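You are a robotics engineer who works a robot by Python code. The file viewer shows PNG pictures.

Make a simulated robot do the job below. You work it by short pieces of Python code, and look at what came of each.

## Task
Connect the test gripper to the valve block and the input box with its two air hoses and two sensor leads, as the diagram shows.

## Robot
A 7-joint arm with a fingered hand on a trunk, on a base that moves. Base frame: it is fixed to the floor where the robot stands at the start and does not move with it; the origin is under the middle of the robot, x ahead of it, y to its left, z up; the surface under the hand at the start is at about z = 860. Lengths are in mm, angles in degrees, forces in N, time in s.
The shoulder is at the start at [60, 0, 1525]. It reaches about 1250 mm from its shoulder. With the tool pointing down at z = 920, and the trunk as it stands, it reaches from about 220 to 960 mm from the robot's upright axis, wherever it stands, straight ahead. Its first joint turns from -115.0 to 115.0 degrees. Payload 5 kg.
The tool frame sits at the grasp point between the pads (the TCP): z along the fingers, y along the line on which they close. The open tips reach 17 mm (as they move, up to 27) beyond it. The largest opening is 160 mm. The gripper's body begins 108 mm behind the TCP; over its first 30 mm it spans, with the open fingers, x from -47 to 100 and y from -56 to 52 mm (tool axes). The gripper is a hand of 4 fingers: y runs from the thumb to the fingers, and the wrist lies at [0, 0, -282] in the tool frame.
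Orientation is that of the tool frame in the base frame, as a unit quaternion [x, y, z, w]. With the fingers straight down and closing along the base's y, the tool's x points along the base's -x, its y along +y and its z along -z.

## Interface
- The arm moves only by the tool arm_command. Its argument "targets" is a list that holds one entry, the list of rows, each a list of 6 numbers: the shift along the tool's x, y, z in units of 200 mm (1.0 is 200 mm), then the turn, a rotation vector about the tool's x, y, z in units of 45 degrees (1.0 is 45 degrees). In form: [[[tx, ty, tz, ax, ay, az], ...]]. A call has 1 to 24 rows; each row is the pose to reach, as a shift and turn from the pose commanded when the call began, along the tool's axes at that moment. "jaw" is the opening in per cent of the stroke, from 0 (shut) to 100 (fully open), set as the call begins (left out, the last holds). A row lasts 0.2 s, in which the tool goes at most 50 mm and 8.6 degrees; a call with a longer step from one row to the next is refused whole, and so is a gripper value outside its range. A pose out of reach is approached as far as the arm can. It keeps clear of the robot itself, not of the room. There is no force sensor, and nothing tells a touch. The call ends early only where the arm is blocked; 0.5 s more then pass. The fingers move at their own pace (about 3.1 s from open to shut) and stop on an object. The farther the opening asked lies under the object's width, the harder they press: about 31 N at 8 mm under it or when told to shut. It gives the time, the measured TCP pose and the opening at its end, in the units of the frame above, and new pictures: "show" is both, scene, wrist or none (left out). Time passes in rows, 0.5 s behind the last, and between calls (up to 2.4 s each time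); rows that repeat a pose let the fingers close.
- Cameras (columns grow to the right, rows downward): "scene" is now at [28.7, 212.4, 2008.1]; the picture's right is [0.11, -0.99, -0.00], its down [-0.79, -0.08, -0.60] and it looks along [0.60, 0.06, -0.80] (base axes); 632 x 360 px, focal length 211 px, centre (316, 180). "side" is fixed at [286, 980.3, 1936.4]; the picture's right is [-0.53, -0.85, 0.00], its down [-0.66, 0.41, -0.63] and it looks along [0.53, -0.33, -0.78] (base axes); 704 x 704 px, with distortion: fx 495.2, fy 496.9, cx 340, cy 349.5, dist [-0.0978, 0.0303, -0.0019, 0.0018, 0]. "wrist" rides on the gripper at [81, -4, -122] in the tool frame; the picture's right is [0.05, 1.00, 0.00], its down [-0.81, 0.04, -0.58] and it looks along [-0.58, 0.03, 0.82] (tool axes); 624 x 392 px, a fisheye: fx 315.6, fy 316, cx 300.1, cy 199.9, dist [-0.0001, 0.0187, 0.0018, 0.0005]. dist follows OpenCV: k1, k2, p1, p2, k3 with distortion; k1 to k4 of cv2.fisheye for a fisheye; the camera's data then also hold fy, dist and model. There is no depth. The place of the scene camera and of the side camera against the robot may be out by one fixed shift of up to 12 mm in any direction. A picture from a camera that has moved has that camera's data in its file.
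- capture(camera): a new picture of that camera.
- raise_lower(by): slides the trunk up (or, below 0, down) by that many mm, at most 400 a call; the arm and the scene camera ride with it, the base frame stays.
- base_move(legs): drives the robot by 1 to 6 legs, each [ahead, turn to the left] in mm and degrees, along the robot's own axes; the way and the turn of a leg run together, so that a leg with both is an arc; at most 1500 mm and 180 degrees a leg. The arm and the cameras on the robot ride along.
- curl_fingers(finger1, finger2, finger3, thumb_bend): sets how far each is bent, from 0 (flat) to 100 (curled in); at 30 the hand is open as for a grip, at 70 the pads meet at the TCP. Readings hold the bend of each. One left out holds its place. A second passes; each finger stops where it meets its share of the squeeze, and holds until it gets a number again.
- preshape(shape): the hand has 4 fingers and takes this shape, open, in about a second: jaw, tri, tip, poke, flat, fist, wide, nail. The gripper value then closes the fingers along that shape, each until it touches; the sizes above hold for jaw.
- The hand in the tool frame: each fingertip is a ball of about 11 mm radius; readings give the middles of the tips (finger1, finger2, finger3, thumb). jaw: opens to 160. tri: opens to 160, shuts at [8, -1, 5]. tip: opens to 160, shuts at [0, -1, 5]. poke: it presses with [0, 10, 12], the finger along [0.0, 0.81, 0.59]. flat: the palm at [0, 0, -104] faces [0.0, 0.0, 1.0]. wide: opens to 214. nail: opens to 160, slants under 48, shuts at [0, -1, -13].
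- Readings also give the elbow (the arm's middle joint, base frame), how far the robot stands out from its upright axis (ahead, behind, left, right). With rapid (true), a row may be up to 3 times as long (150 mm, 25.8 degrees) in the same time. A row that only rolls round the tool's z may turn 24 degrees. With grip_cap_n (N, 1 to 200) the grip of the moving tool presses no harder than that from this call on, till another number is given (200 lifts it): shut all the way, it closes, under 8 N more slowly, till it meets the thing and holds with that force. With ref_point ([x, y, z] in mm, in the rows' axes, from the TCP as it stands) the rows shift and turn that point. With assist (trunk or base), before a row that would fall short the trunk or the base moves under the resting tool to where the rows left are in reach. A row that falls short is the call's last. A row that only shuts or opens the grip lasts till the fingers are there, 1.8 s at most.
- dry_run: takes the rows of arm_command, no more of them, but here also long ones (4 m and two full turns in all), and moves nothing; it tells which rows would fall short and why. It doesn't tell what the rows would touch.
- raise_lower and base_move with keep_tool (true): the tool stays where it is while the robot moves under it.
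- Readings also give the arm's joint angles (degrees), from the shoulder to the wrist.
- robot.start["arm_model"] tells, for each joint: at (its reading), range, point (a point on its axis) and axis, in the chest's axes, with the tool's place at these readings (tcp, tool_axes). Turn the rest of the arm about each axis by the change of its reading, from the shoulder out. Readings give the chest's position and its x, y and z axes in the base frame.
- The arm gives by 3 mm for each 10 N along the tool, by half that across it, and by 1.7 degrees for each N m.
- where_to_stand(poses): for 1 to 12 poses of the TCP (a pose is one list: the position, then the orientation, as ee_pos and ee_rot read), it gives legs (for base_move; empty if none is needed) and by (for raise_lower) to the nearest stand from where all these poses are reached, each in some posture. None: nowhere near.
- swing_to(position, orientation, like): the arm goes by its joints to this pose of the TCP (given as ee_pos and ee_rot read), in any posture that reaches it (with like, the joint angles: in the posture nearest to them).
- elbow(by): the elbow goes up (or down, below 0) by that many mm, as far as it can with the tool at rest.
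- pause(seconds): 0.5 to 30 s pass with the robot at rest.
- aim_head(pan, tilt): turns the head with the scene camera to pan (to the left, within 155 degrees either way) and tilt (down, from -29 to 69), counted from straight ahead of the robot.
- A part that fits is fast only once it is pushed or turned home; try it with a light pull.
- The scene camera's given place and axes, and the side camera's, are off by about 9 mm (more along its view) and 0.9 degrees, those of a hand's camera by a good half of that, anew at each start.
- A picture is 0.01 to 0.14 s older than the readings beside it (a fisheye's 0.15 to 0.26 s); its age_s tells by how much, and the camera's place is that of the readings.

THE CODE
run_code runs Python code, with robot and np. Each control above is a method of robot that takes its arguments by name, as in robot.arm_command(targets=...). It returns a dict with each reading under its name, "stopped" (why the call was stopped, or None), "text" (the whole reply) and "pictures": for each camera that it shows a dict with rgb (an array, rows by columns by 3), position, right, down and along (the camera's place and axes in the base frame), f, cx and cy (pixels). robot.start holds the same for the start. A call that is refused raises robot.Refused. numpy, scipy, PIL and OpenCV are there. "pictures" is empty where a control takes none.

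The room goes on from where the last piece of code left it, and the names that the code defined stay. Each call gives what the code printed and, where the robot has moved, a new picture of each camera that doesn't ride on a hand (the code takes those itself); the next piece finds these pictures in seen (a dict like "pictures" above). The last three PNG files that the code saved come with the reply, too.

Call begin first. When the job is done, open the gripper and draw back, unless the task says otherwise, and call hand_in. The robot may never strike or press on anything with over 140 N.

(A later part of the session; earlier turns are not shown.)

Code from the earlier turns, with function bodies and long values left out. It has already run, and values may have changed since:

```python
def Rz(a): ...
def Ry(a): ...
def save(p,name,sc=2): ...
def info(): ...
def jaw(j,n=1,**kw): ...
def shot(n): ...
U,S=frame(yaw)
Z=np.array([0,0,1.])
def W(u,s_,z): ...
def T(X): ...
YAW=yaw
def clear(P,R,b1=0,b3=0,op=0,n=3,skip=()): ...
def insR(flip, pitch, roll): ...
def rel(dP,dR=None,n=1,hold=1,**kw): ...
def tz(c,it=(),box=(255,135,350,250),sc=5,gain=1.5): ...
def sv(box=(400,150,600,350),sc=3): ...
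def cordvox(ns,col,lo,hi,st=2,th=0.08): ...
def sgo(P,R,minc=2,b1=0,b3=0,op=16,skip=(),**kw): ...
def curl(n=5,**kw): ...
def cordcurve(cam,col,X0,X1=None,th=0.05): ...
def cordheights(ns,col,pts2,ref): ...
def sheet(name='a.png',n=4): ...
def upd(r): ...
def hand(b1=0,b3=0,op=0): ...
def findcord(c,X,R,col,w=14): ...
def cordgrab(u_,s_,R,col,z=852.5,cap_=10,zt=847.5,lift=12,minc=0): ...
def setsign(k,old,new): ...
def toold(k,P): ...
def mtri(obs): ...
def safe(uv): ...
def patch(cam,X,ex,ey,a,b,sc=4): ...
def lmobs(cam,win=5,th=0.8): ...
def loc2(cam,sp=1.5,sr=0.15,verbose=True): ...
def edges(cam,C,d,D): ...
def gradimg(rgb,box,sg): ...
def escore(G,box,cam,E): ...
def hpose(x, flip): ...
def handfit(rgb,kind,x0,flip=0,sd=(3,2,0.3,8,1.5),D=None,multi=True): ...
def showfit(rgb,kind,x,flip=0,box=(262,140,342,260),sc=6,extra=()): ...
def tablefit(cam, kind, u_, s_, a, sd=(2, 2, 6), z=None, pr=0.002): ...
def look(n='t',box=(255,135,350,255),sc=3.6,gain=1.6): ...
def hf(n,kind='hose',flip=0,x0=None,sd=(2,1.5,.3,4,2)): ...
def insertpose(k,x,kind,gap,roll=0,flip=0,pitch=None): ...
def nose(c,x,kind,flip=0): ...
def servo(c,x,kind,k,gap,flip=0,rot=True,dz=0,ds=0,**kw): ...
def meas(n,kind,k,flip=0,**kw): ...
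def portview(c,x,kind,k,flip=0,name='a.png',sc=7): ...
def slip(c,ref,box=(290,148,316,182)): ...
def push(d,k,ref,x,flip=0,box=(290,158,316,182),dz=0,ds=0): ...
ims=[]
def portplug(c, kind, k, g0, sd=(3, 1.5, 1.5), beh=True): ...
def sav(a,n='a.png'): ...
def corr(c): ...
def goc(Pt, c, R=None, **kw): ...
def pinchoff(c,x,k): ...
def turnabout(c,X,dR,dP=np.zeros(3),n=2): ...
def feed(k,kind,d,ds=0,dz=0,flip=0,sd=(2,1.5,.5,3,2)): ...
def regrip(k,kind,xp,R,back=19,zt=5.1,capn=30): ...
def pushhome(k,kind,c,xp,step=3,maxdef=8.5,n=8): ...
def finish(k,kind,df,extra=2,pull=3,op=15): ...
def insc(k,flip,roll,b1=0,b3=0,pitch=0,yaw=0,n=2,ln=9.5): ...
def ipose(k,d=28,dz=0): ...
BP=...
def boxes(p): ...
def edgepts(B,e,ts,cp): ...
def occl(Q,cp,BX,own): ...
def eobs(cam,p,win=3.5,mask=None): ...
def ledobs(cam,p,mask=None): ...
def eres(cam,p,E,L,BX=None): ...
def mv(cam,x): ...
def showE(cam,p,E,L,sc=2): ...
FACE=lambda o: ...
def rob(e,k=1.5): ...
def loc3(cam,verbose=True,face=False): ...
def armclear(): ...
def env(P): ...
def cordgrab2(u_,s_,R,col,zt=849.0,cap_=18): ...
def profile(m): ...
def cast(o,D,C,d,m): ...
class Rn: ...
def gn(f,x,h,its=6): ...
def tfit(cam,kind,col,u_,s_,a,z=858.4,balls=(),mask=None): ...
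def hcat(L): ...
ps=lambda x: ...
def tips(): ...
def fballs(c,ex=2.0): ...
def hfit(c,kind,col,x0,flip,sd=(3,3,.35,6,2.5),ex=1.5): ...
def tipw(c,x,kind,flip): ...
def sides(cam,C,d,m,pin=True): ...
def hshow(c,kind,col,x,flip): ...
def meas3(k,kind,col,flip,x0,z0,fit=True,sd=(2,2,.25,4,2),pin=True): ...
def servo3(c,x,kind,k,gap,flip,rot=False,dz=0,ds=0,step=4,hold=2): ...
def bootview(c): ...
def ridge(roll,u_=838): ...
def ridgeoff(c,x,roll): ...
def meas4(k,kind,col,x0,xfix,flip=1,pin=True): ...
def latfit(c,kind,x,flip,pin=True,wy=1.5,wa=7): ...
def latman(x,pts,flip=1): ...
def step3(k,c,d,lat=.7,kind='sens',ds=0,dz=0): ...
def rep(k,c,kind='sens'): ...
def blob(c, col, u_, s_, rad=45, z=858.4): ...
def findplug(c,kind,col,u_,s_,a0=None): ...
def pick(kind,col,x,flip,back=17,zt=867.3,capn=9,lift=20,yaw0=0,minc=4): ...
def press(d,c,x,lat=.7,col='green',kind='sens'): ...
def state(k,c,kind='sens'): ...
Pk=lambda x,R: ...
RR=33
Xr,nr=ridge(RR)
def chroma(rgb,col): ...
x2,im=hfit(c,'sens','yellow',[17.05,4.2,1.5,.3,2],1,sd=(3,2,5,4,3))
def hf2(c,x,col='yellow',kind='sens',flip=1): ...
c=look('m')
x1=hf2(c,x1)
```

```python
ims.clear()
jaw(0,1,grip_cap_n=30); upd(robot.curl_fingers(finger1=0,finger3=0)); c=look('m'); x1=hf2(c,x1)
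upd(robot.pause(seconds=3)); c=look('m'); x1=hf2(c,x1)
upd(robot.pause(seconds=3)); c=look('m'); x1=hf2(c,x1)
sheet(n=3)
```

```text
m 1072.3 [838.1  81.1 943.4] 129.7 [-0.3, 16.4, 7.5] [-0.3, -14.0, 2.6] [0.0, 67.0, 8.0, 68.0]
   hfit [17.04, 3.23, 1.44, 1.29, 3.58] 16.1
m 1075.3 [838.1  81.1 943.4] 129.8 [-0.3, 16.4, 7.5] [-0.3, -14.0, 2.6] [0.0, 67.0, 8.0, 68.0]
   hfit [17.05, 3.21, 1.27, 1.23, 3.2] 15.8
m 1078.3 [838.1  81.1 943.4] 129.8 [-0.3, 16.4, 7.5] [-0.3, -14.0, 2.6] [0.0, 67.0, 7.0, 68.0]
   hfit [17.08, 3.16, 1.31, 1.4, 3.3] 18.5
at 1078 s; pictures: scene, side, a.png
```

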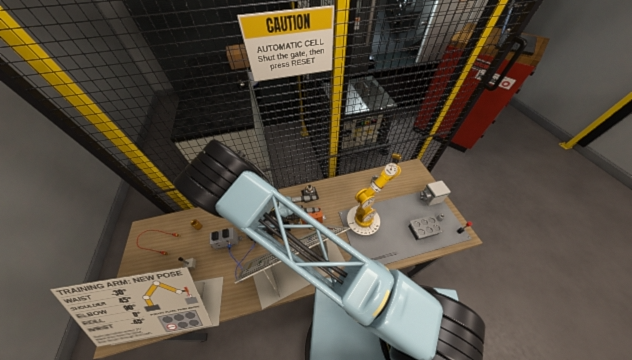

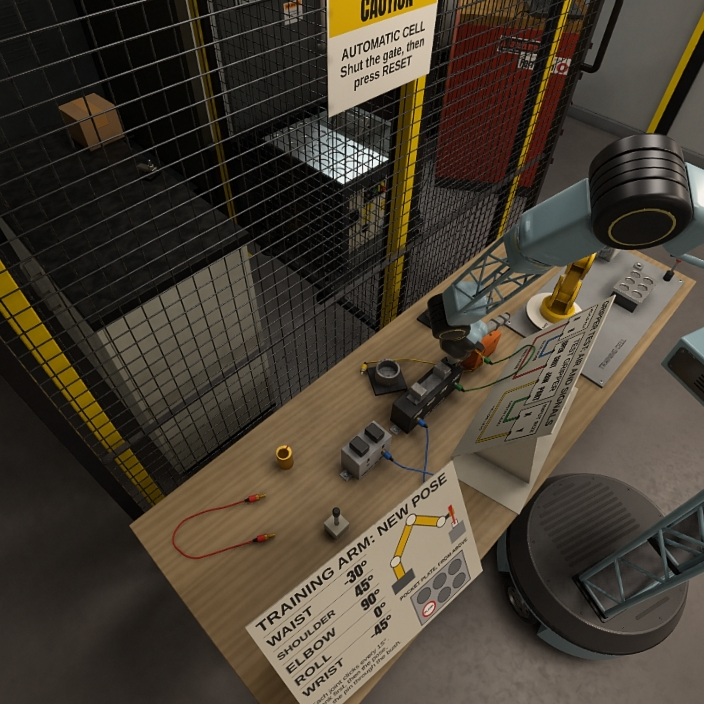

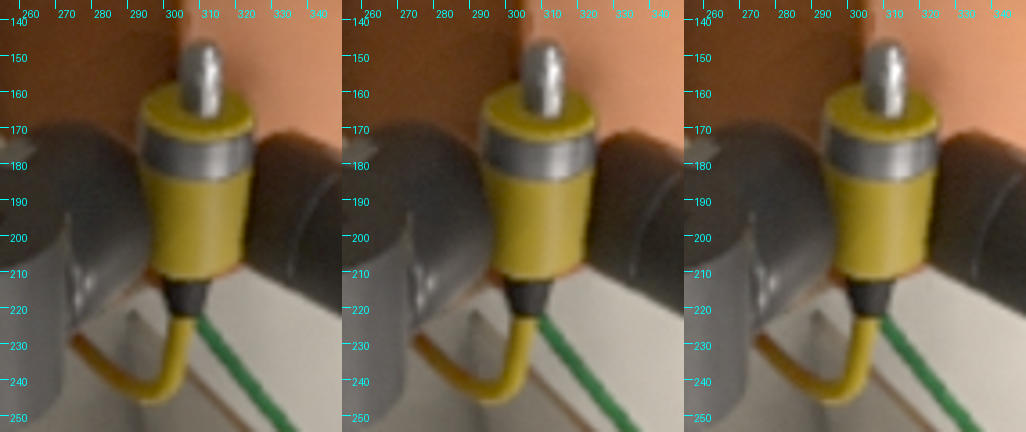

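```python
ims.clear()
xh=np.array(x1); xh0=np.array(x1)
rel(8*nr,n=2)
RR=42; Xr,nr=ridge(RR); Rr=insR(1,0,RR)
P=Xr+7*nr-Rr@np.array([0,xh[1],xh[2]]); print(clear(P-7*nr,Rr,n=5))
sgo(P,Rr,op=0,step=8,hold=2,minc=0); c=loc3(look('m')); print(ridgeoff(c,xh,RR)[0])
for d in (2.5,2,1.5,1.2,1.2):
    o,lt=ridgeoff(c,xh,RR); rel(-d*nr-.7*o[1]*lt,n=2,hold=2); c=loc3(look('m'),verbose=False); x1=hf2(c,xh); print(d,ridgeoff(c,xh,RR)[0].round(2).tolist())
sheet(n=3)
```

```text
[(-10.3, 'grip', 'th'), (-1.2, 'jaws', 'th'), (-0.8, 'rail', 'th'), (2.3, 'inbox', 'f2'), (35.3, 'plugPART', 'th')]
Traceback (most recent call last):
  File "code198", line 6, in <module>
    sgo(P,Rr,op=0,step=8,hold=2,minc=0); c=loc3(look('m')); print(ridgeoff(c,xh,RR)[0])
    ~~~^^^^^^^^^^^^^^^^^^^^^^^^^^^^^^^^
  File "code32", line 8, in sgo
    if c[0]<minc: raise RuntimeError('clearance %s'%(c,))
                  ^^^^^^^^^^^^^^^^^^^^^^^^^^^^^^^^^^^^^^^
RuntimeError: clearance (-6.8, 'grip', 'th', np.float64(1.0))
at 1079 s; pictures: scene, side
```

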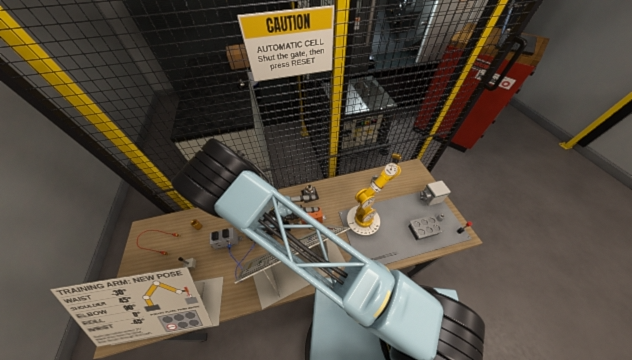

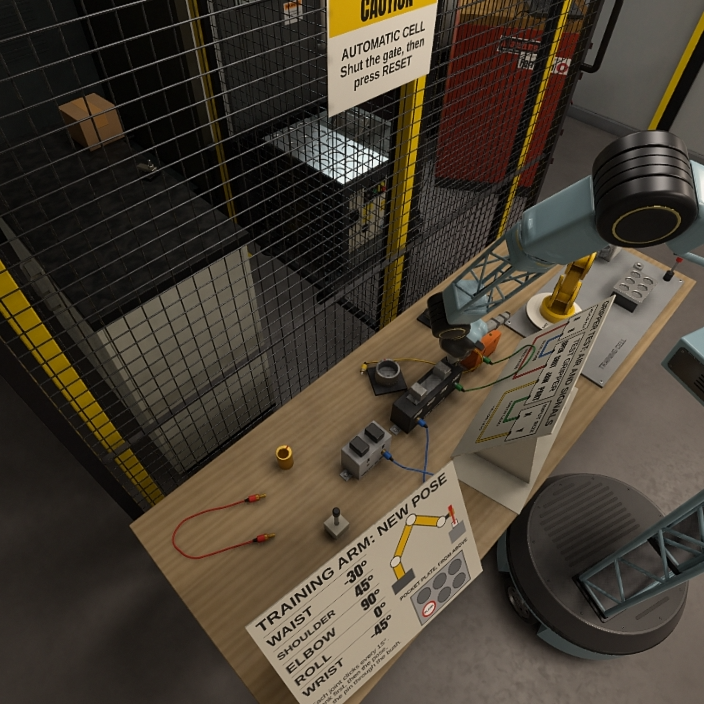

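```python
ims.clear(); RR=33; Xr,nr=ridge(RR)
print(BP)
R=insR(1,0,15); C,d=hpose(xh,1); print('dir',np.degrees(T(R@d)[1:]))
tgt=W(815.5,56,BP['iz']+7.55); P=tgt-R@C
print(clear(P,R,n=5))
sgo(P+25*Z,R,op=0,step=10,minc=0); sgo(P+4*Z,R,op=0,step=10,hold=2,minc=0); c=loc3(look('m')); x1=hf2(c,xh)
def collar(c,x): C,d=hpose(x,1); return T(c['P']+c['R']@C-tgt).round(2).tolist()
print(collar(c,x1)); save(c,'b.png')
```

```text
{'uF': 811.0144179074248, 'uB': 870.3348361171363, 'gs0': 137.63091390535223, 'gs1': 347.0236009506496, 'gz': 931.5045534616661, 'gr': 2.875163945882943, 'is0': -36.97713396984626, 'is1': 72.24258132289891, 'iz': 931.5913902987552, 'ir': 3.0592044583119127, 'ju0': 822.6290263955362, 'ju1': 858.7156123158285, 'js0': 184.42166964772045, 'js1': 208.34506023643732, 'jz': 965.2088244997354, 'jr': 2.058757543709061, 'lu': 828.7196249642685, 'lz': 932.4991719500317, 'lsX': 42.64535882685753, 'lsY': -7.1557040747405, 'ru0': 825.0, 'ru1': 857.0, 'rs0': 172.0, 'rz': 940.0}
dir [-0.5  3.5]
[(2.4, 'inbox', 'th'), (24.8, 'sign', 'f3'), (25.9, 'plugX', 'f2'), (29.7, 'grip', 'th'), (49.3, 'rail', 'th')]
m 1081.7 [798.6  59.3 942.6] 129.8 [-0.3, 16.4, 7.5] [-0.3, -14.0, 2.6] [0.0, 67.0, 7.0, 68.0]
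loc3 dP [ 0.5  2.2 -1.1] sd [0.08, 0.09, 0.13] dR [0.03, 0.07, -0.2] n 77 chi 0.26
   hfit [17.09, 3.59, 0.2, -0.39, 1.09] 126.6
[0.71, 2.05, 3.33]
at 1082 s; pictures: scene, side, b.png
```

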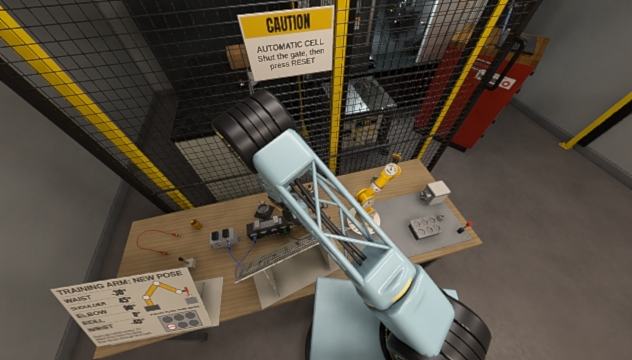

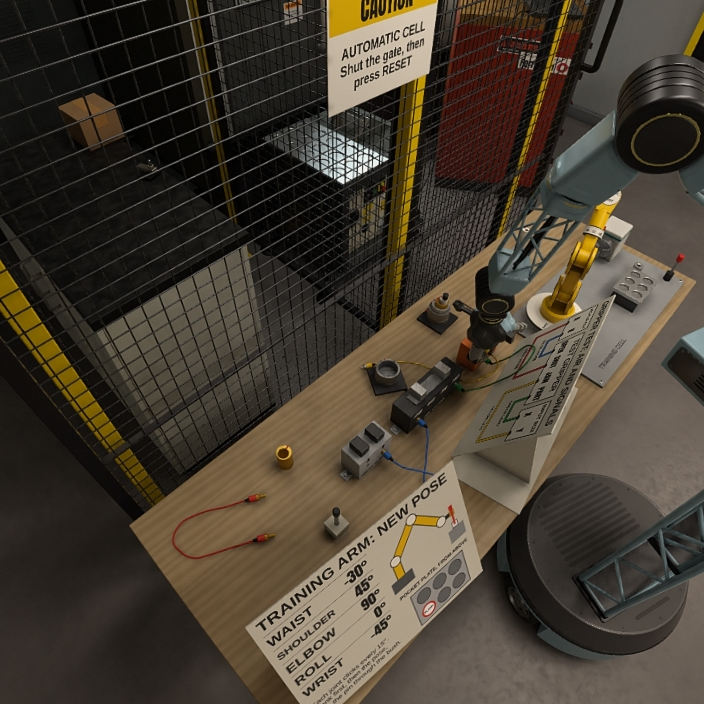

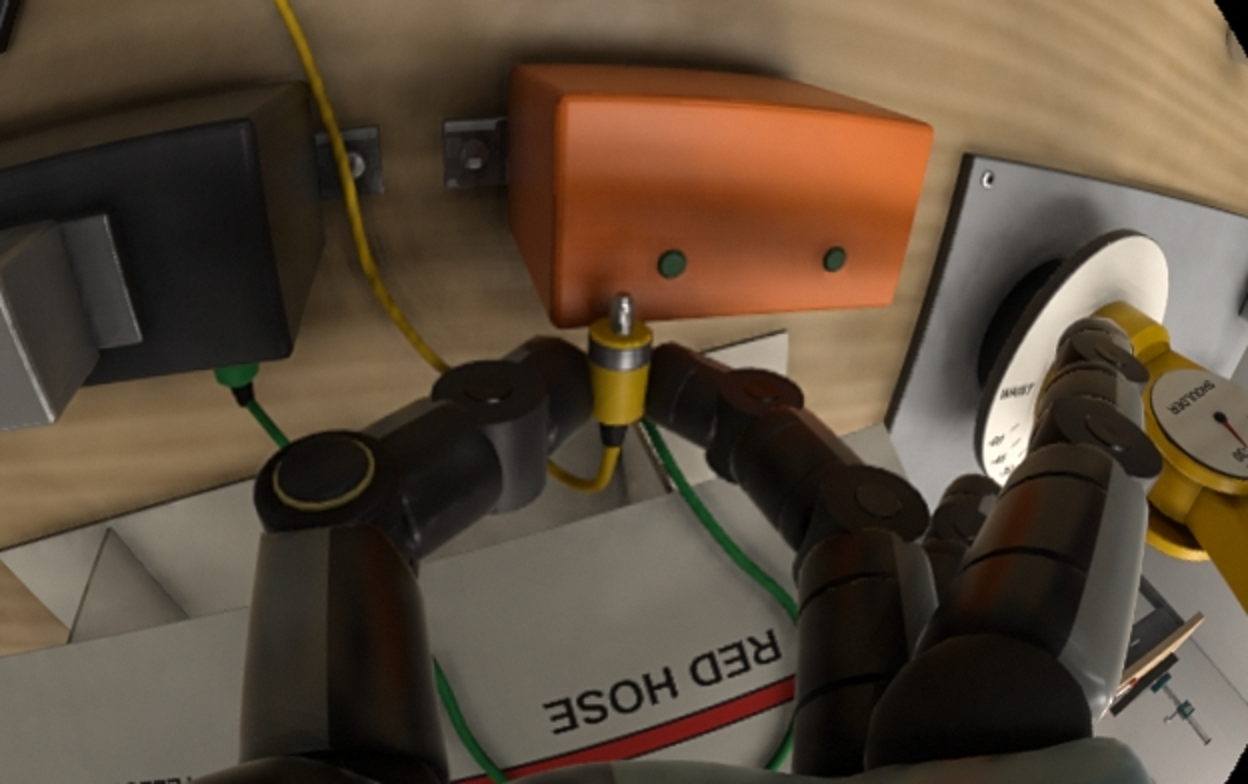

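```python
ims.clear(); ref=c; cum=collar(c,xh)[2]; print(collar(c,xh))
for i in range(6):
    rel(-1*Z,n=1,hold=2); cum-=1; c=loc3(shot('m'),verbose=False); print(round(cum,2),collar(c,xh),slip(c,ref,box=(300,160,322,188))); ims.append(tz(c,box=(280,135,340,230),sc=4,gain=1.8))
    if collar(c,xh)[2]-cum>1.5: break
sheet(n=6)
```

```text
[0.67, 1.83, 2.91]
1.91 [1.17, 1.91, 2.09] (np.float64(0.0), np.float64(0.0), 1.0)
0.91 [0.72, 1.59, 1.97] (np.float64(0.0), np.float64(0.0), 1.0)
-0.09 [0.95, 1.81, 0.71] (np.float64(0.25), np.float64(0.0), 0.99)
-1.09 [0.66, 1.91, -0.94] (np.float64(0.0), np.float64(0.0), 1.0)
-2.09 [0.57, 1.87, -0.92] (np.float64(0.0), np.float64(0.0), 1.0)
-3.09 [0.29, 2.23, -1.81] (np.float64(0.75), np.float64(1.25), 0.98)
at 1089 s; pictures: scene, side, a.png
```

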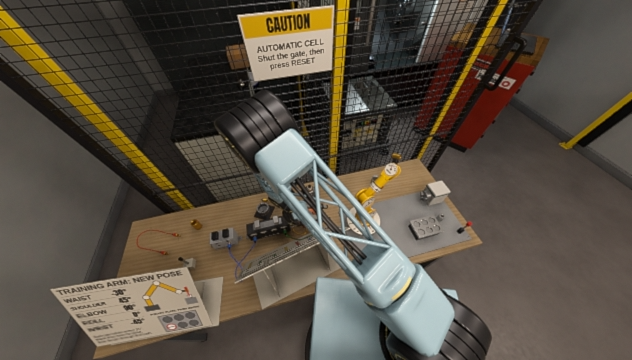

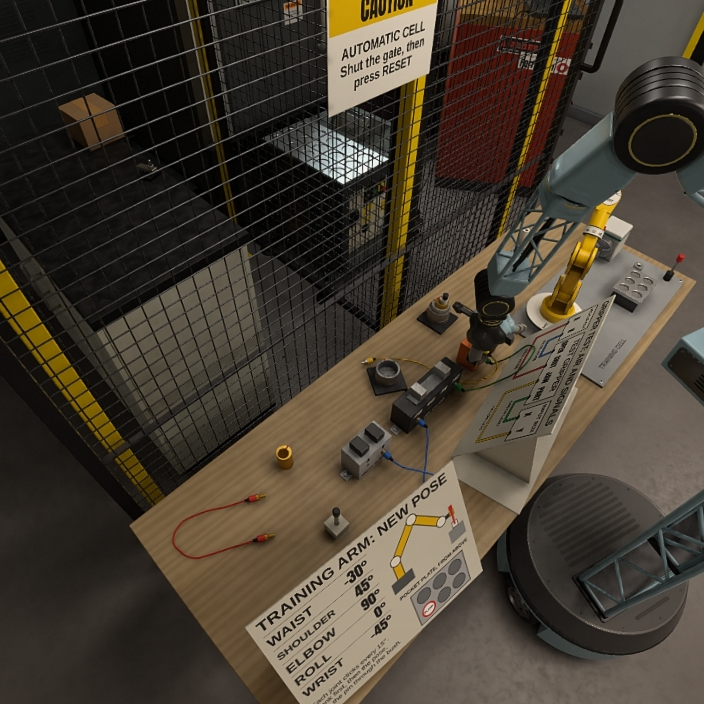

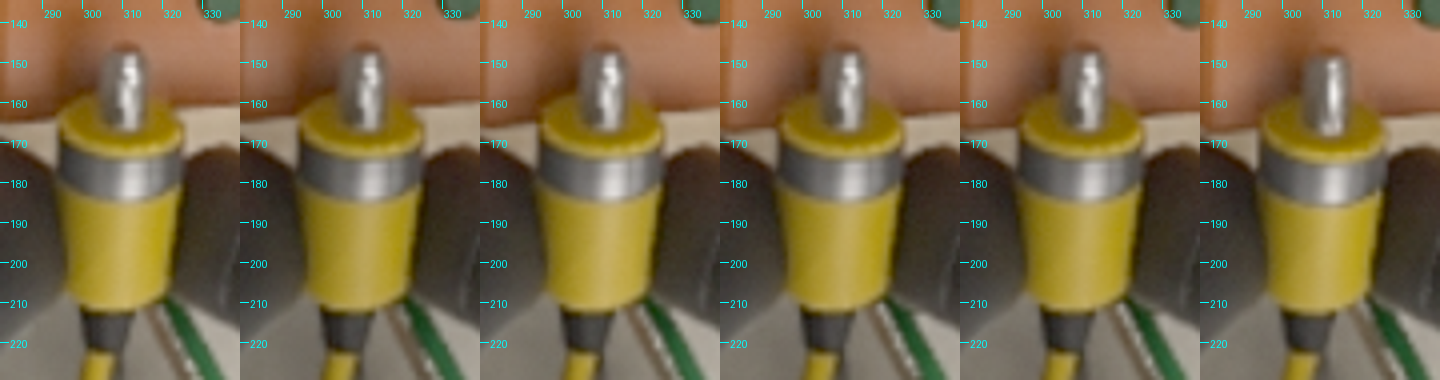

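```python
ims.clear()
rel(25*Z,n=4); sgo(W(850,130,1010),insR(1,0,15),op=0,step=15); sgo(W(868,165,985),insR(1,0,10),op=0,step=15,hold=2)
c,x1=meas4('JAW','sens','yellow',xh,17.5); sav(hcat(ims)); save(c,'b.png')
def insx(k,x,kind,roll,flip=1,b1=0,b3=0,n=3,gaps=(6,2,-4,-9)):
    o=[]
    for g in gaps:
        P,R=insertpose(k,x,kind,g,roll,flip); o+=clear(P,R,b1,b3,0,n=8)
    P=P+R@np.array([0,x[1]+1,0]); o+=clear(P,R,b1,b3,8,n=8)
    o=[q for q in sorted(o) if not(q[2] in('th','f2') and q[1] in('grip','inbox','valve') and q[0]>0)]; out=[]
    for q in o:
        if q[1] not in [p[1] for p in out]: out.append(q)
    return out[:n]
for r in (12,16,20,24,28): print('JAW',r,insx('JAW',x1,'sens',r))
for r in (-20,-15,-10,-5): print('Y',r,insx('Y',x1,'sens',r))
```

```text
Traceback (most recent call last):
  File "code201", line 2, in <module>
    rel(25*Z,n=4); sgo(W(850,130,1010),insR(1,0,15),op=0,step=15); sgo(W(868,165,985),insR(1,0,10),op=0,step=15,hold=2)
                                                                   ~~~^^^^^^^^^^^^^^^^^^^^^^^^^^^^^^^^^^^^^^^^^^^^^^^^^
  File "code32", line 8, in sgo
    if c[0]<minc: raise RuntimeError('clearance %s'%(c,))
                  ^^^^^^^^^^^^^^^^^^^^^^^^^^^^^^^^^^^^^^^
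RuntimeError: clearance (0.2, 'jaws', 'th', np.float64(1.0))
at 1093 s; pictures: scene, side
```

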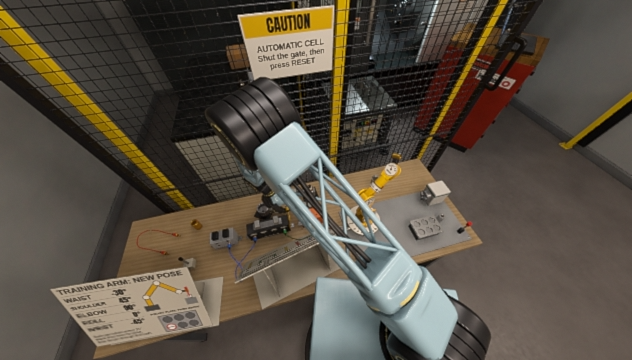

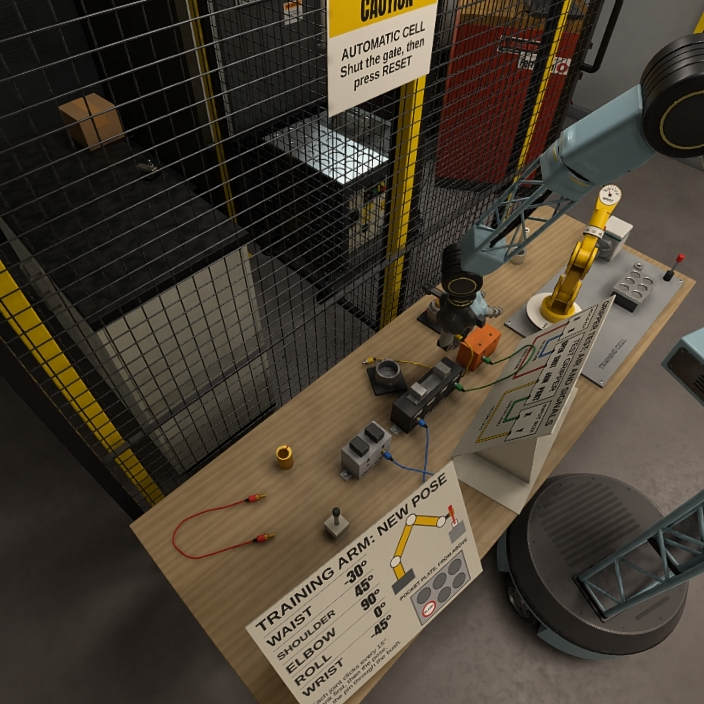

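```python
ims.clear()
sgo(W(872,160,1000),insR(1,0,0),op=0,step=15,hold=2)
c,x1=meas4('JAW','sens','yellow',xh,17.5); sav(hcat(ims)); save(c,'b.png')
def insx(k,x,kind,roll,flip=1,b1=0,b3=0,n=3,gaps=(6,2,-4,-9)):
    o=[]
    for g in gaps:
        P,R=insertpose(k,x,kind,g,roll,flip); o+=clear(P,R,b1,b3,0,n=8)
    P=P+R@np.array([0,x[1]+1,0]); o+=clear(P,R,b1,b3,8,n=8)
    o=[q for q in sorted(o) if not(q[2] in('th','f2') and q[1] in('grip','inbox','valve') and q[0]>0)]; out=[]
    for q in o:
        if q[1] not in [p[1] for p in out]: out.append(q)
    return out[:n]
for r in (12,16,20,24,28): print('JAW',r,insx('JAW',x1,'sens',r))
for r in (-20,-15,-10,-5): print('Y',r,insx('Y',x1,'sens',r))
```

```text
hfit [17.49, 3.51, -0.06, -0.25, 1.24] 58.3
   lat [17.49, 4.13, -0.06, 3.06, 1.24] 0.63
loc3 dP [ 1.3  1.  -0. ] sd [0.18, 0.16, 0.14] dR [0.14, -0.01, -0.12] n 77 chi 0.5
   1094.1 [0.0, 67.0, 7.0, 68.0] tip-port [87.99, -61.27, 107.49] dir [-2.9  1.2]
JAW 12 [(2.0, 'plugPART', 'f2'), (7.4, 'jaws', 'f1'), (10.5, 'sign', 'f3')]
JAW 16 [(4.0, 'plugPART', 'f2'), (7.9, 'jaws', 'f1'), (15.0, 'sign', 'f3')]
JAW 20 [(5.5, 'plugPART', 'f2'), (6.1, 'jaws', 'palm'), (16.8, 'plugOPEN', 'th')]
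JAW 24 [(0.9, 'jaws', 'palm'), (7.1, 'plugPART', 'f2'), (11.8, 'plugOPEN', 'th')]
JAW 28 [(-2.2, 'jaws', 'palm'), (7.2, 'plugOPEN', 'th'), (8.2, 'plugPART', 'f2')]
Y -20 [(-2.0, 'tarm', 'f3'), (3.7, 'table', 'f1'), (4.8, 'plugX', 'th')]
Y -15 [(3.9, 'plugX', 'th'), (8.1, 'tarm', 'f3'), (9.8, 'sign', 'f2')]
Y -10 [(2.7, 'plugX', 'th'), (7.5, 'sign', 'f2'), (14.3, 'tarm', 'f3')]
Y -5 [(1.1, 'plugX', 'th'), (6.3, 'sign', 'f2'), (20.1, 'tarm', 'f3')]
at 1094 s; pictures: scene, side, a.png, b.png
```

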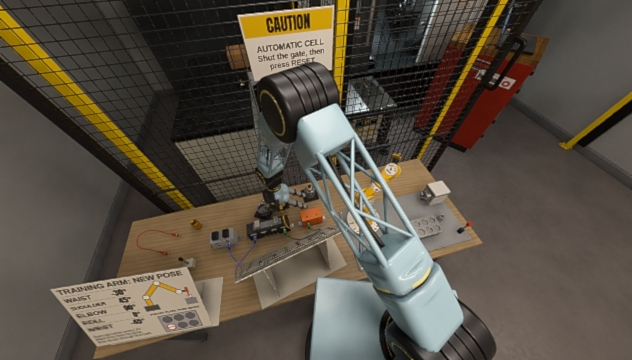

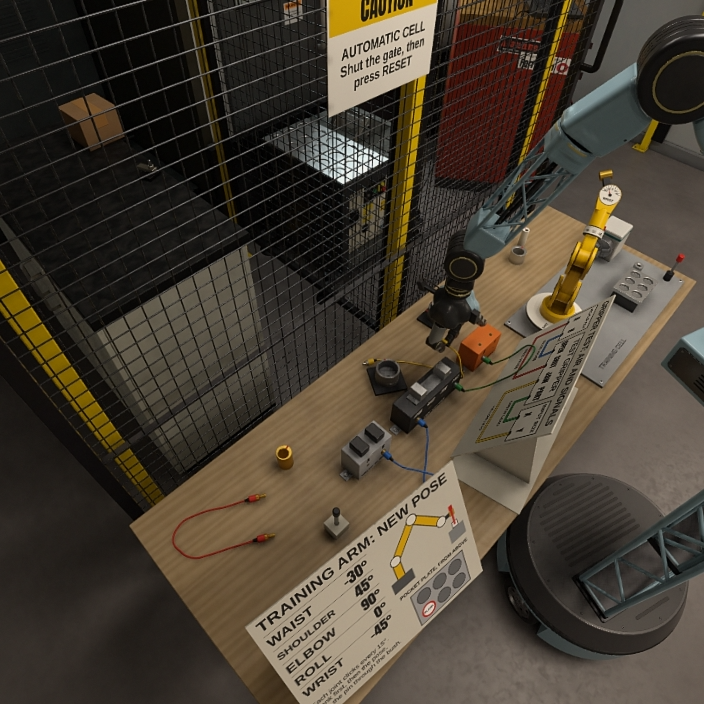

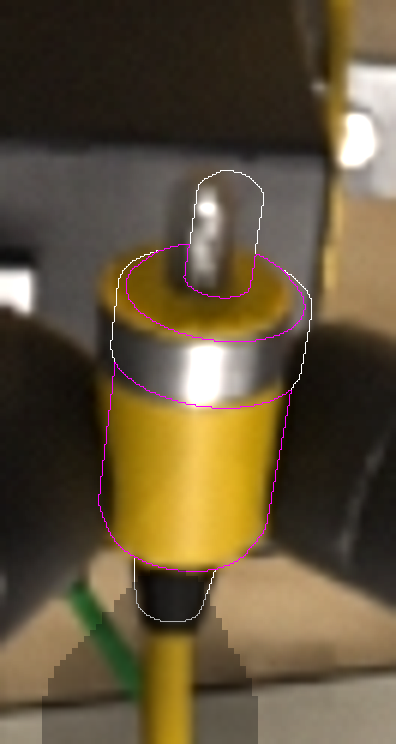

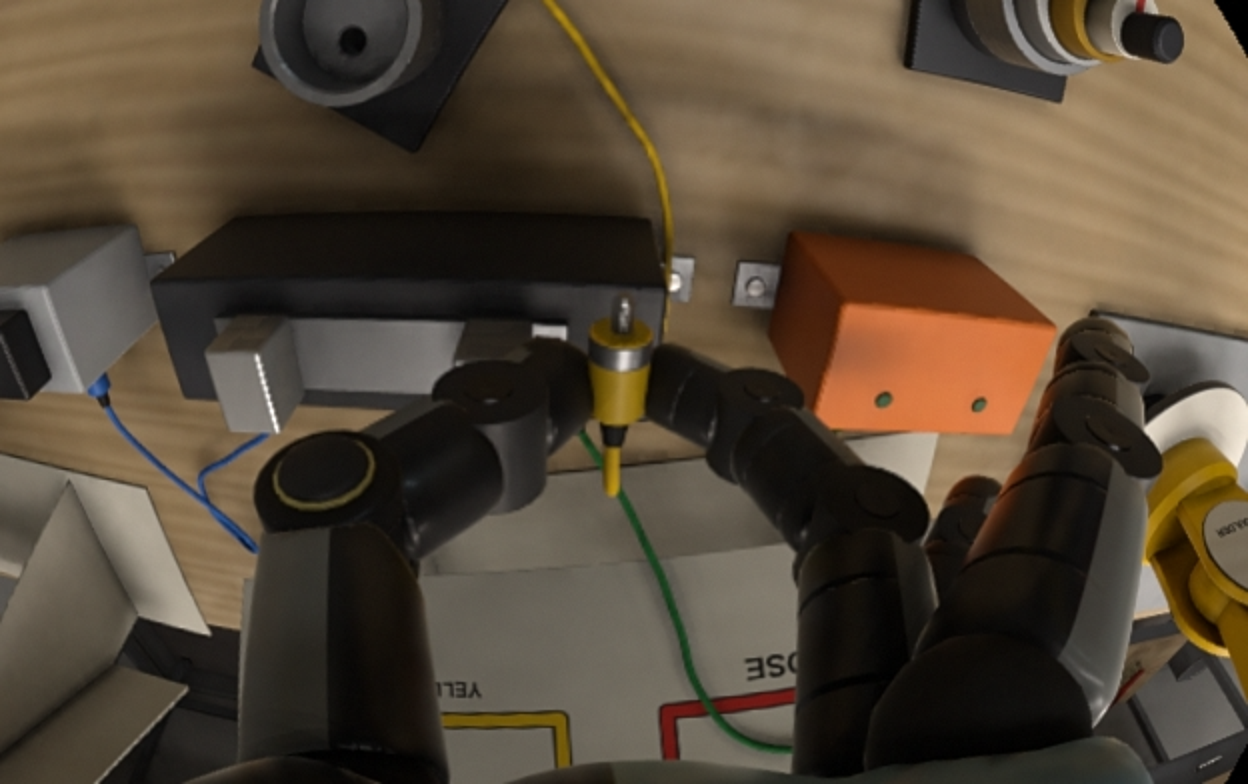

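```python
xh=np.array([17.5,3.45,0.1,0.3,2.0]); R=insR(1,0,0)
sgo(W(960,230,1150),R,op=0,step=20)
sgo(W(1015,290,1240),R,op=0,step=15); a=sv((300,200,500,450),3)
sgo(W(1025,300,1340),R,op=0,step=10); b=sv((300,200,500,450),3)
upd(robot.pause(seconds=2)); sav(hcat([a,b,sv((300,200,500,450),3)])); c=shot('v'); save(c,'b.png'); info(); print(armclear())
```

```text
pos [935.0, 515.1, 1339.7] rot [0.994, 0.107, -0.001, 0.0] w 129.7 J [-45.2, 47.5, 5.5, 59.7, -4.2, 72.9, 120.5] elbow [601.1, 207.7, 1714.4] base [226.6, -25.0, -7.0] chest [230.4, -29.5, 1409.5]
[(150.0, 'fence'), (318.0, 'sign')]
at 1105 s; pictures: scene, side, a.png, b.png
```

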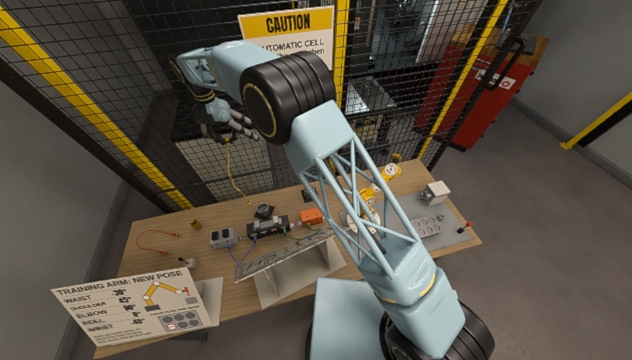

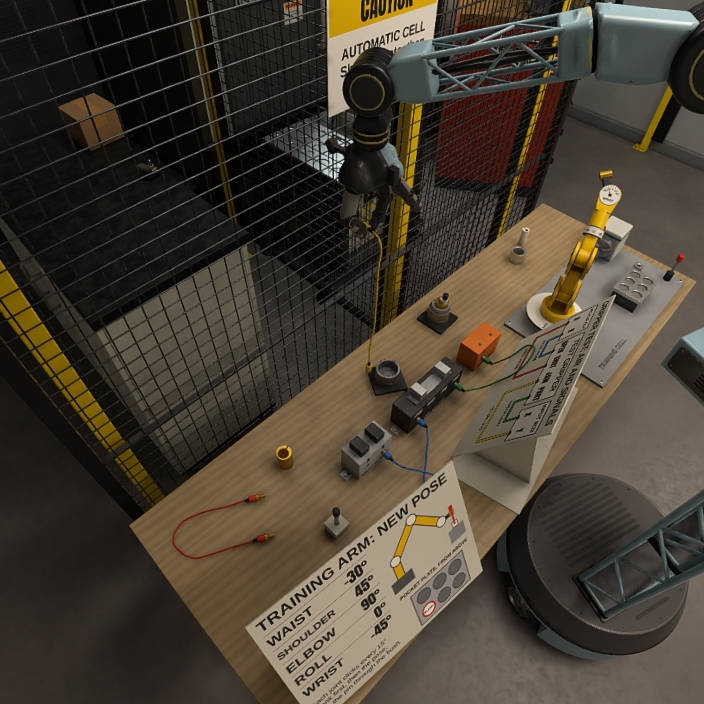

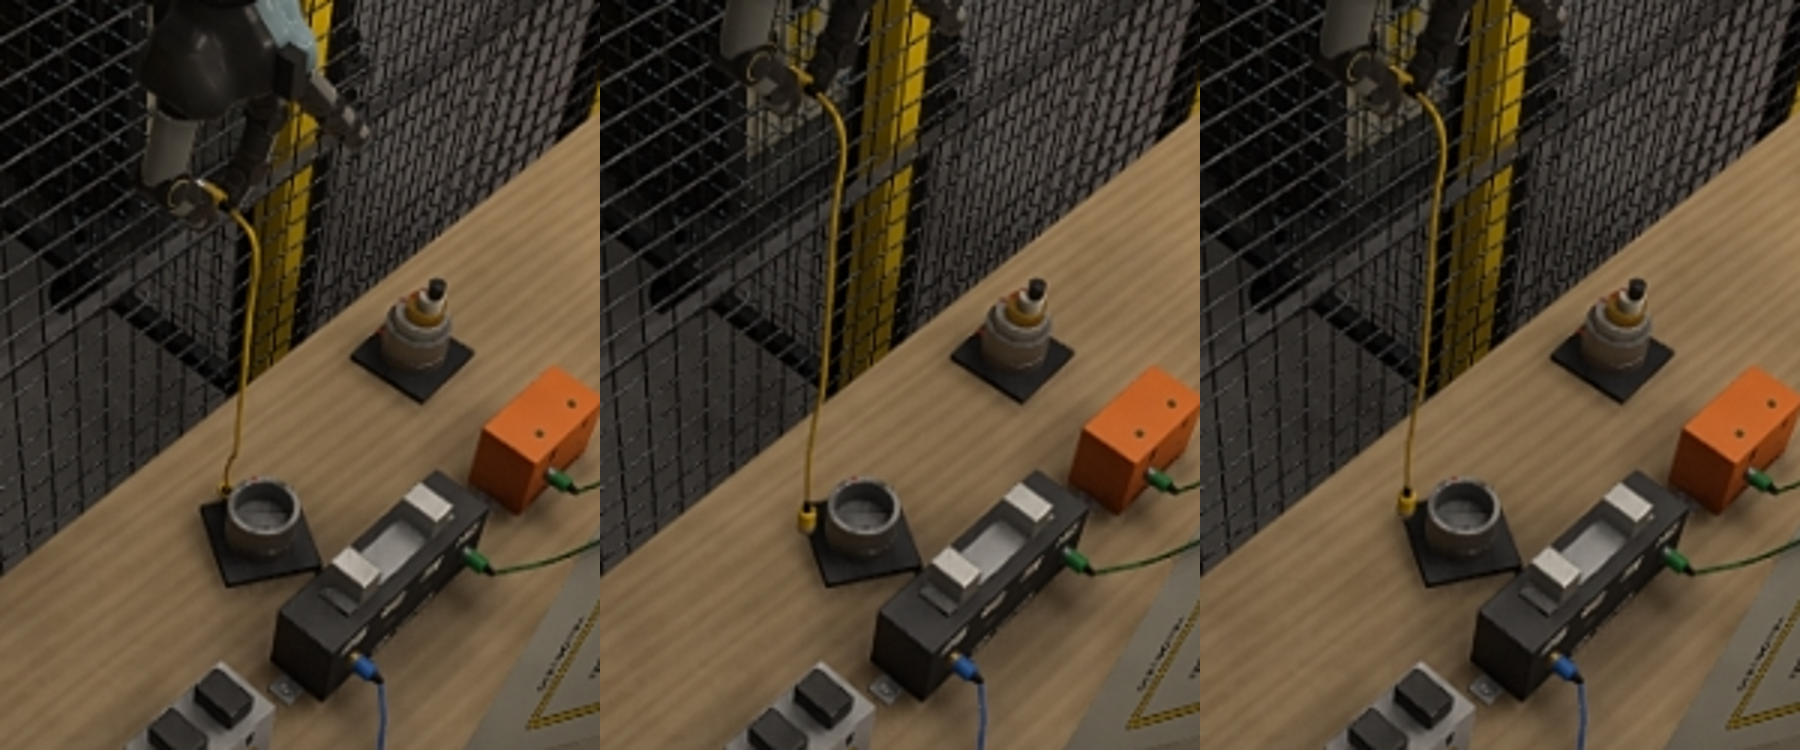

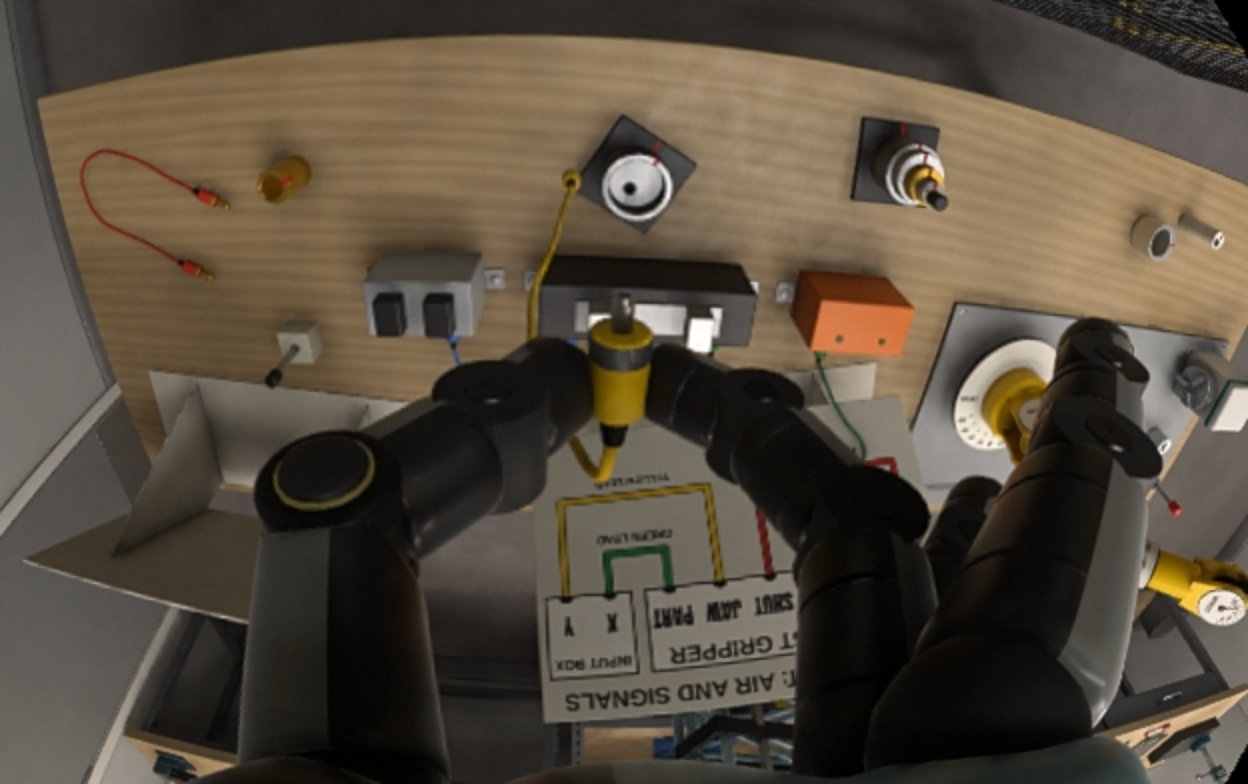

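```python
R=insR(1,0,0); L=[]
sgo(W(1065,430,1320),R,op=0,step=8); upd(robot.pause(seconds=2)); L.append(sv((280,250,480,470),3)); print(armclear())
sgo(W(1062,427,1280),R,op=0,step=6); L.append(sv((280,250,480,470),3))
sgo(W(1000,365,1240),R,op=0,step=8); 
sgo(W(940,310,1170),R,op=0,step=12); L.append(sv((280,250,480,470),3))
sav(hcat(L)); c=shot('v'); save(c,'b.png')
```

```text
Traceback (most recent call last):
  File "code204", line 2, in <module>
    sgo(W(1065,430,1320),R,op=0,step=8); upd(robot.pause(seconds=2)); L.append(sv((280,250,480,470),3)); print(armclear())
    ~~~^^^^^^^^^^^^^^^^^^^^^^^^^^^^^^^^
  File "code32", line 9, in sgo
    return go(P,R,**kw)
  File "code20", line 9, in go
    if not t.startswith('every'): raise RuntimeError(t)
                                  ^^^^^^^^^^^^^^^^^^^^^
RuntimeError: would fall short: row 3 (row 3: the arm is stretched; short by 5.0 mm and 0.0 degrees; the last pose is in reach with the trunk moved by 50.0 mm; with assist the robot looks for a place from which the rows are in reach)
fingertips at the last pose, as now bent (base frame): [[1003.0, 535.0, 1337.0], [950.0, 636.0, 1314.0], [943.0, 530.0, 1330.0], [944.0, 665.0, 1318.0]]
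at 1105 s; pictures: scene, side
```

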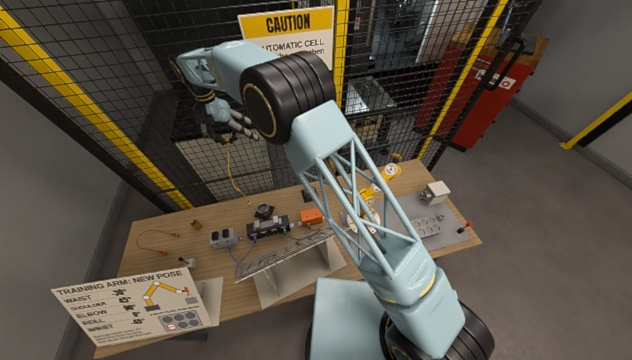

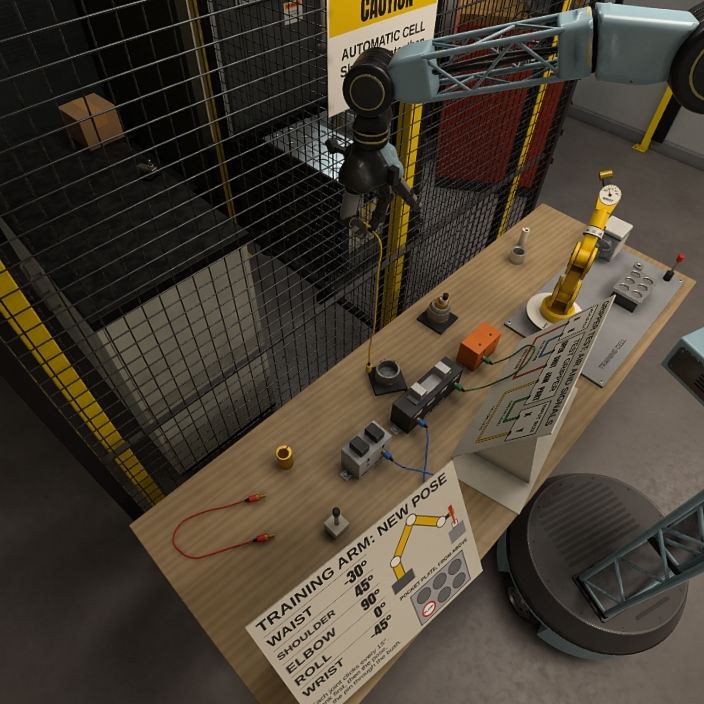

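```python
R=insR(1,0,0); R2=Rz(YAW)@Ry(-12)@Rz(-YAW)@R; print(T(R2[:,2])); L=[]
sgo(W(1055,425,1315),R2,op=0,step=8); upd(robot.pause(seconds=2)); L.append(sv((280,250,480,470),3)); print(armclear())
sgo(W(1053,423,1280),R2,op=0,step=6); L.append(sv((280,250,480,470),3))
sgo(W(1000,365,1240),R,op=0,step=8); 
sgo(W(940,310,1170),R,op=0,step=12); L.append(sv((280,250,480,470),3))
sav(hcat(L)); c=shot('v'); save(c,'b.png')
```

```text
[ 0.2 -0.  -1. ]
[(181.0, 'fence'), (305.0, 'sign')]
at 1120 s; pictures: scene, side, a.png, b.png
```

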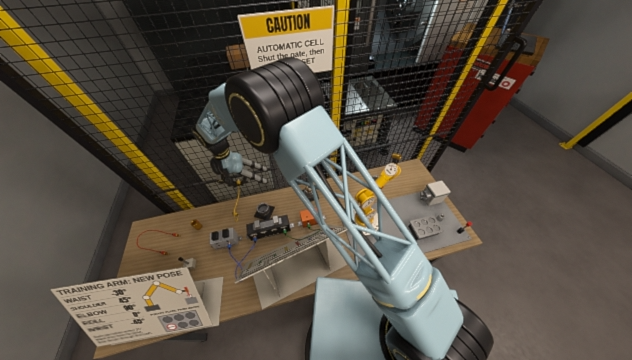

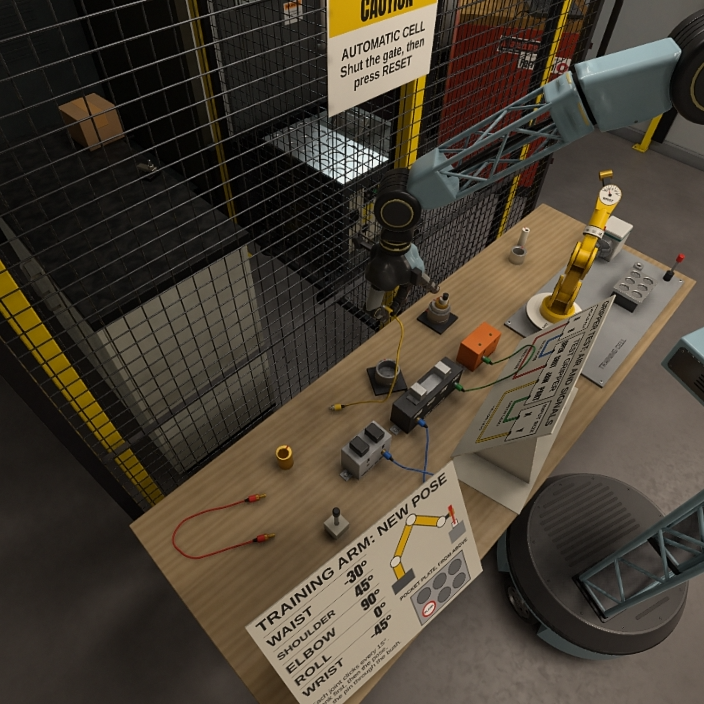

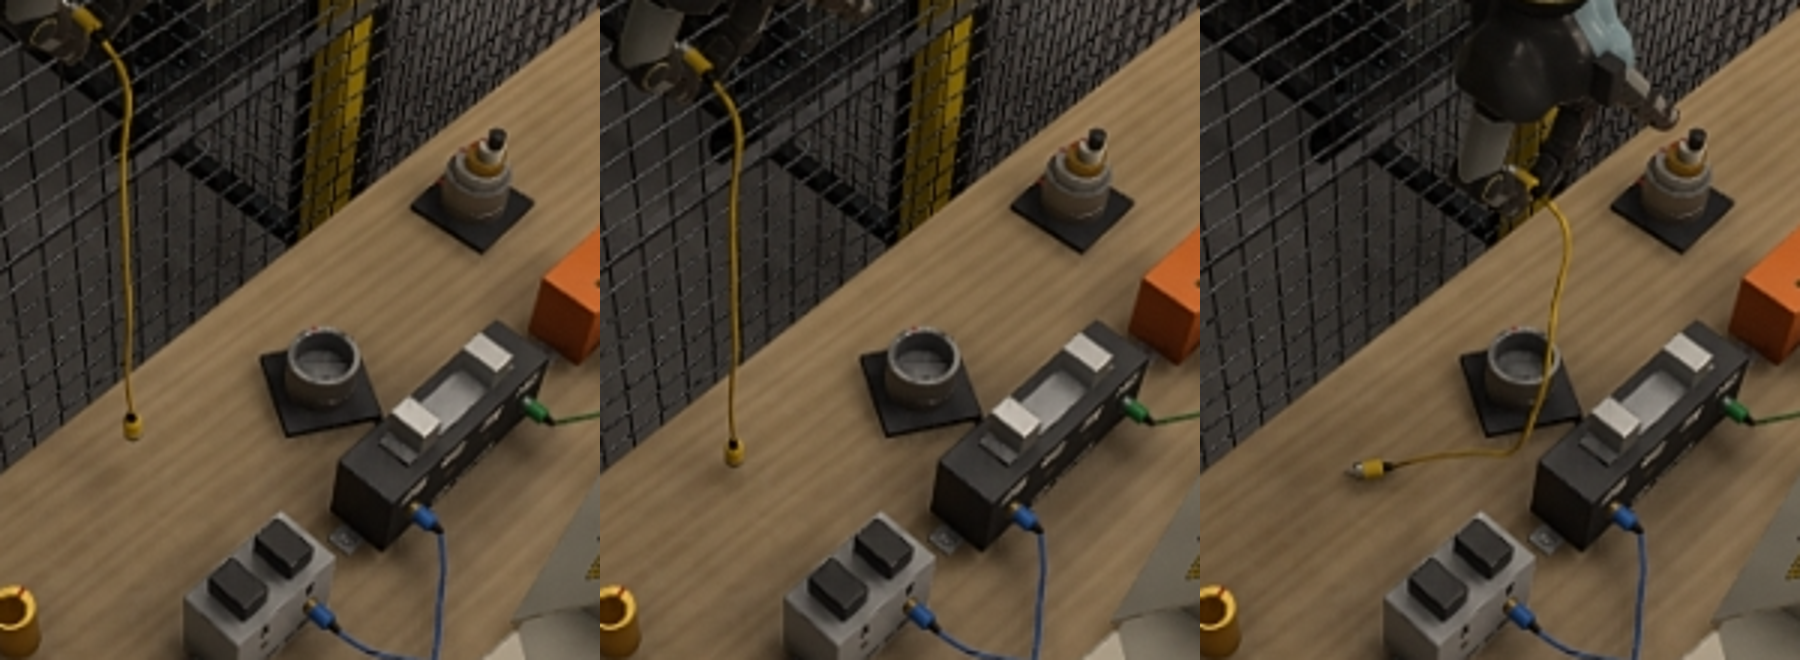

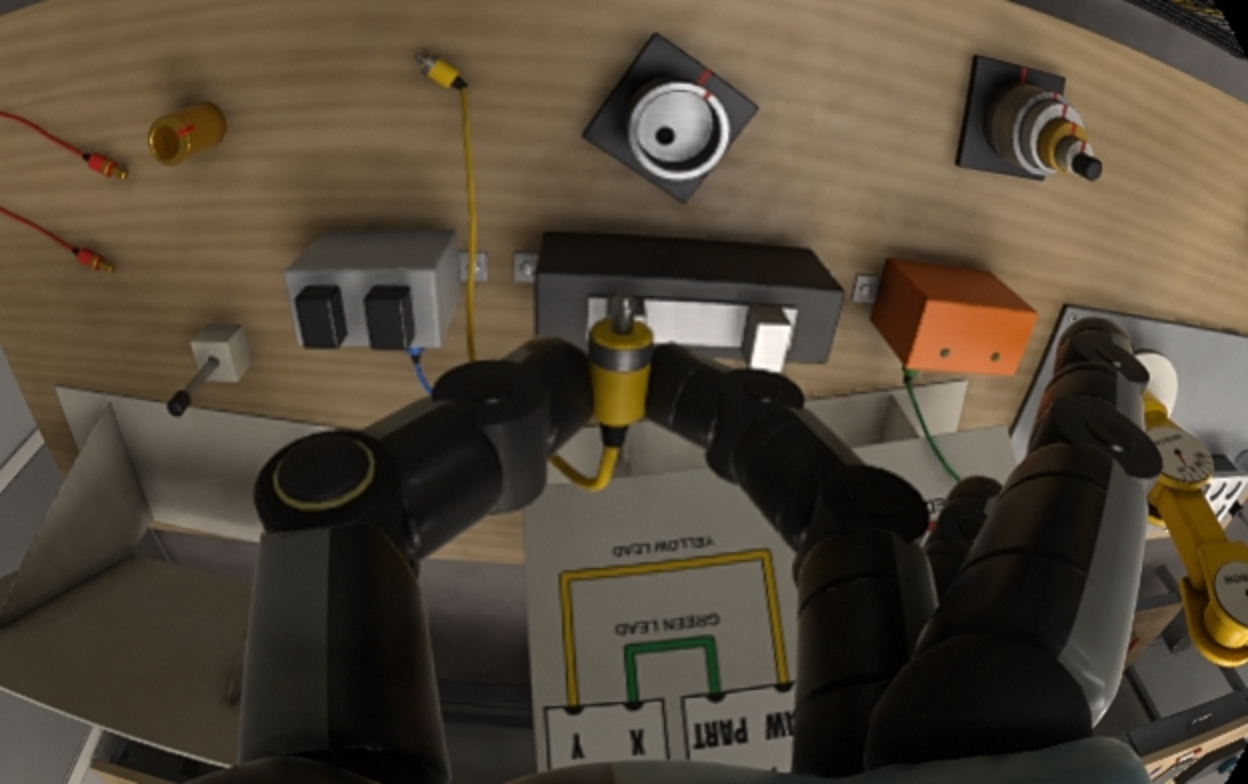

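```python
K='JAW'; ims.clear()
P,R=insertpose(K,xh,'sens',8,19,1); print(T(P),clear(P,R,n=4))
sgo(W(850,250,1080),insR(1,0,10),op=0,step=15)
sgo(P+75*Z+12*S,R,op=0,step=12,hold=2); c=shot('v'); save(c,'b.png'); sav(sv((300,280,520,470),5)); info(); print(armclear())
```

```text
[775.6 220.7 891.7] [(11.9, 'jaws', 'palm'), (12.2, 'sign', 'f3'), (14.4, 'plugPART', 'f2'), (18.3, 'grip', 'th')]
pos [705.8, 396.6, 965.7] rot [0.98, 0.109, 0.0, 0.168] w 129.6 J [-63.8, 57.9, -5.3, 99.2, -14.1, 38.1, 142.6] elbow [538.7, 331.7, 1639.3] base [226.6, -25.0, -7.0] chest [229.3, -27.8, 1409.5]
[(157.0, 'sign2'), (159.0, 'sign')]
at 1127 s; pictures: scene, side, b.png, a.png
```

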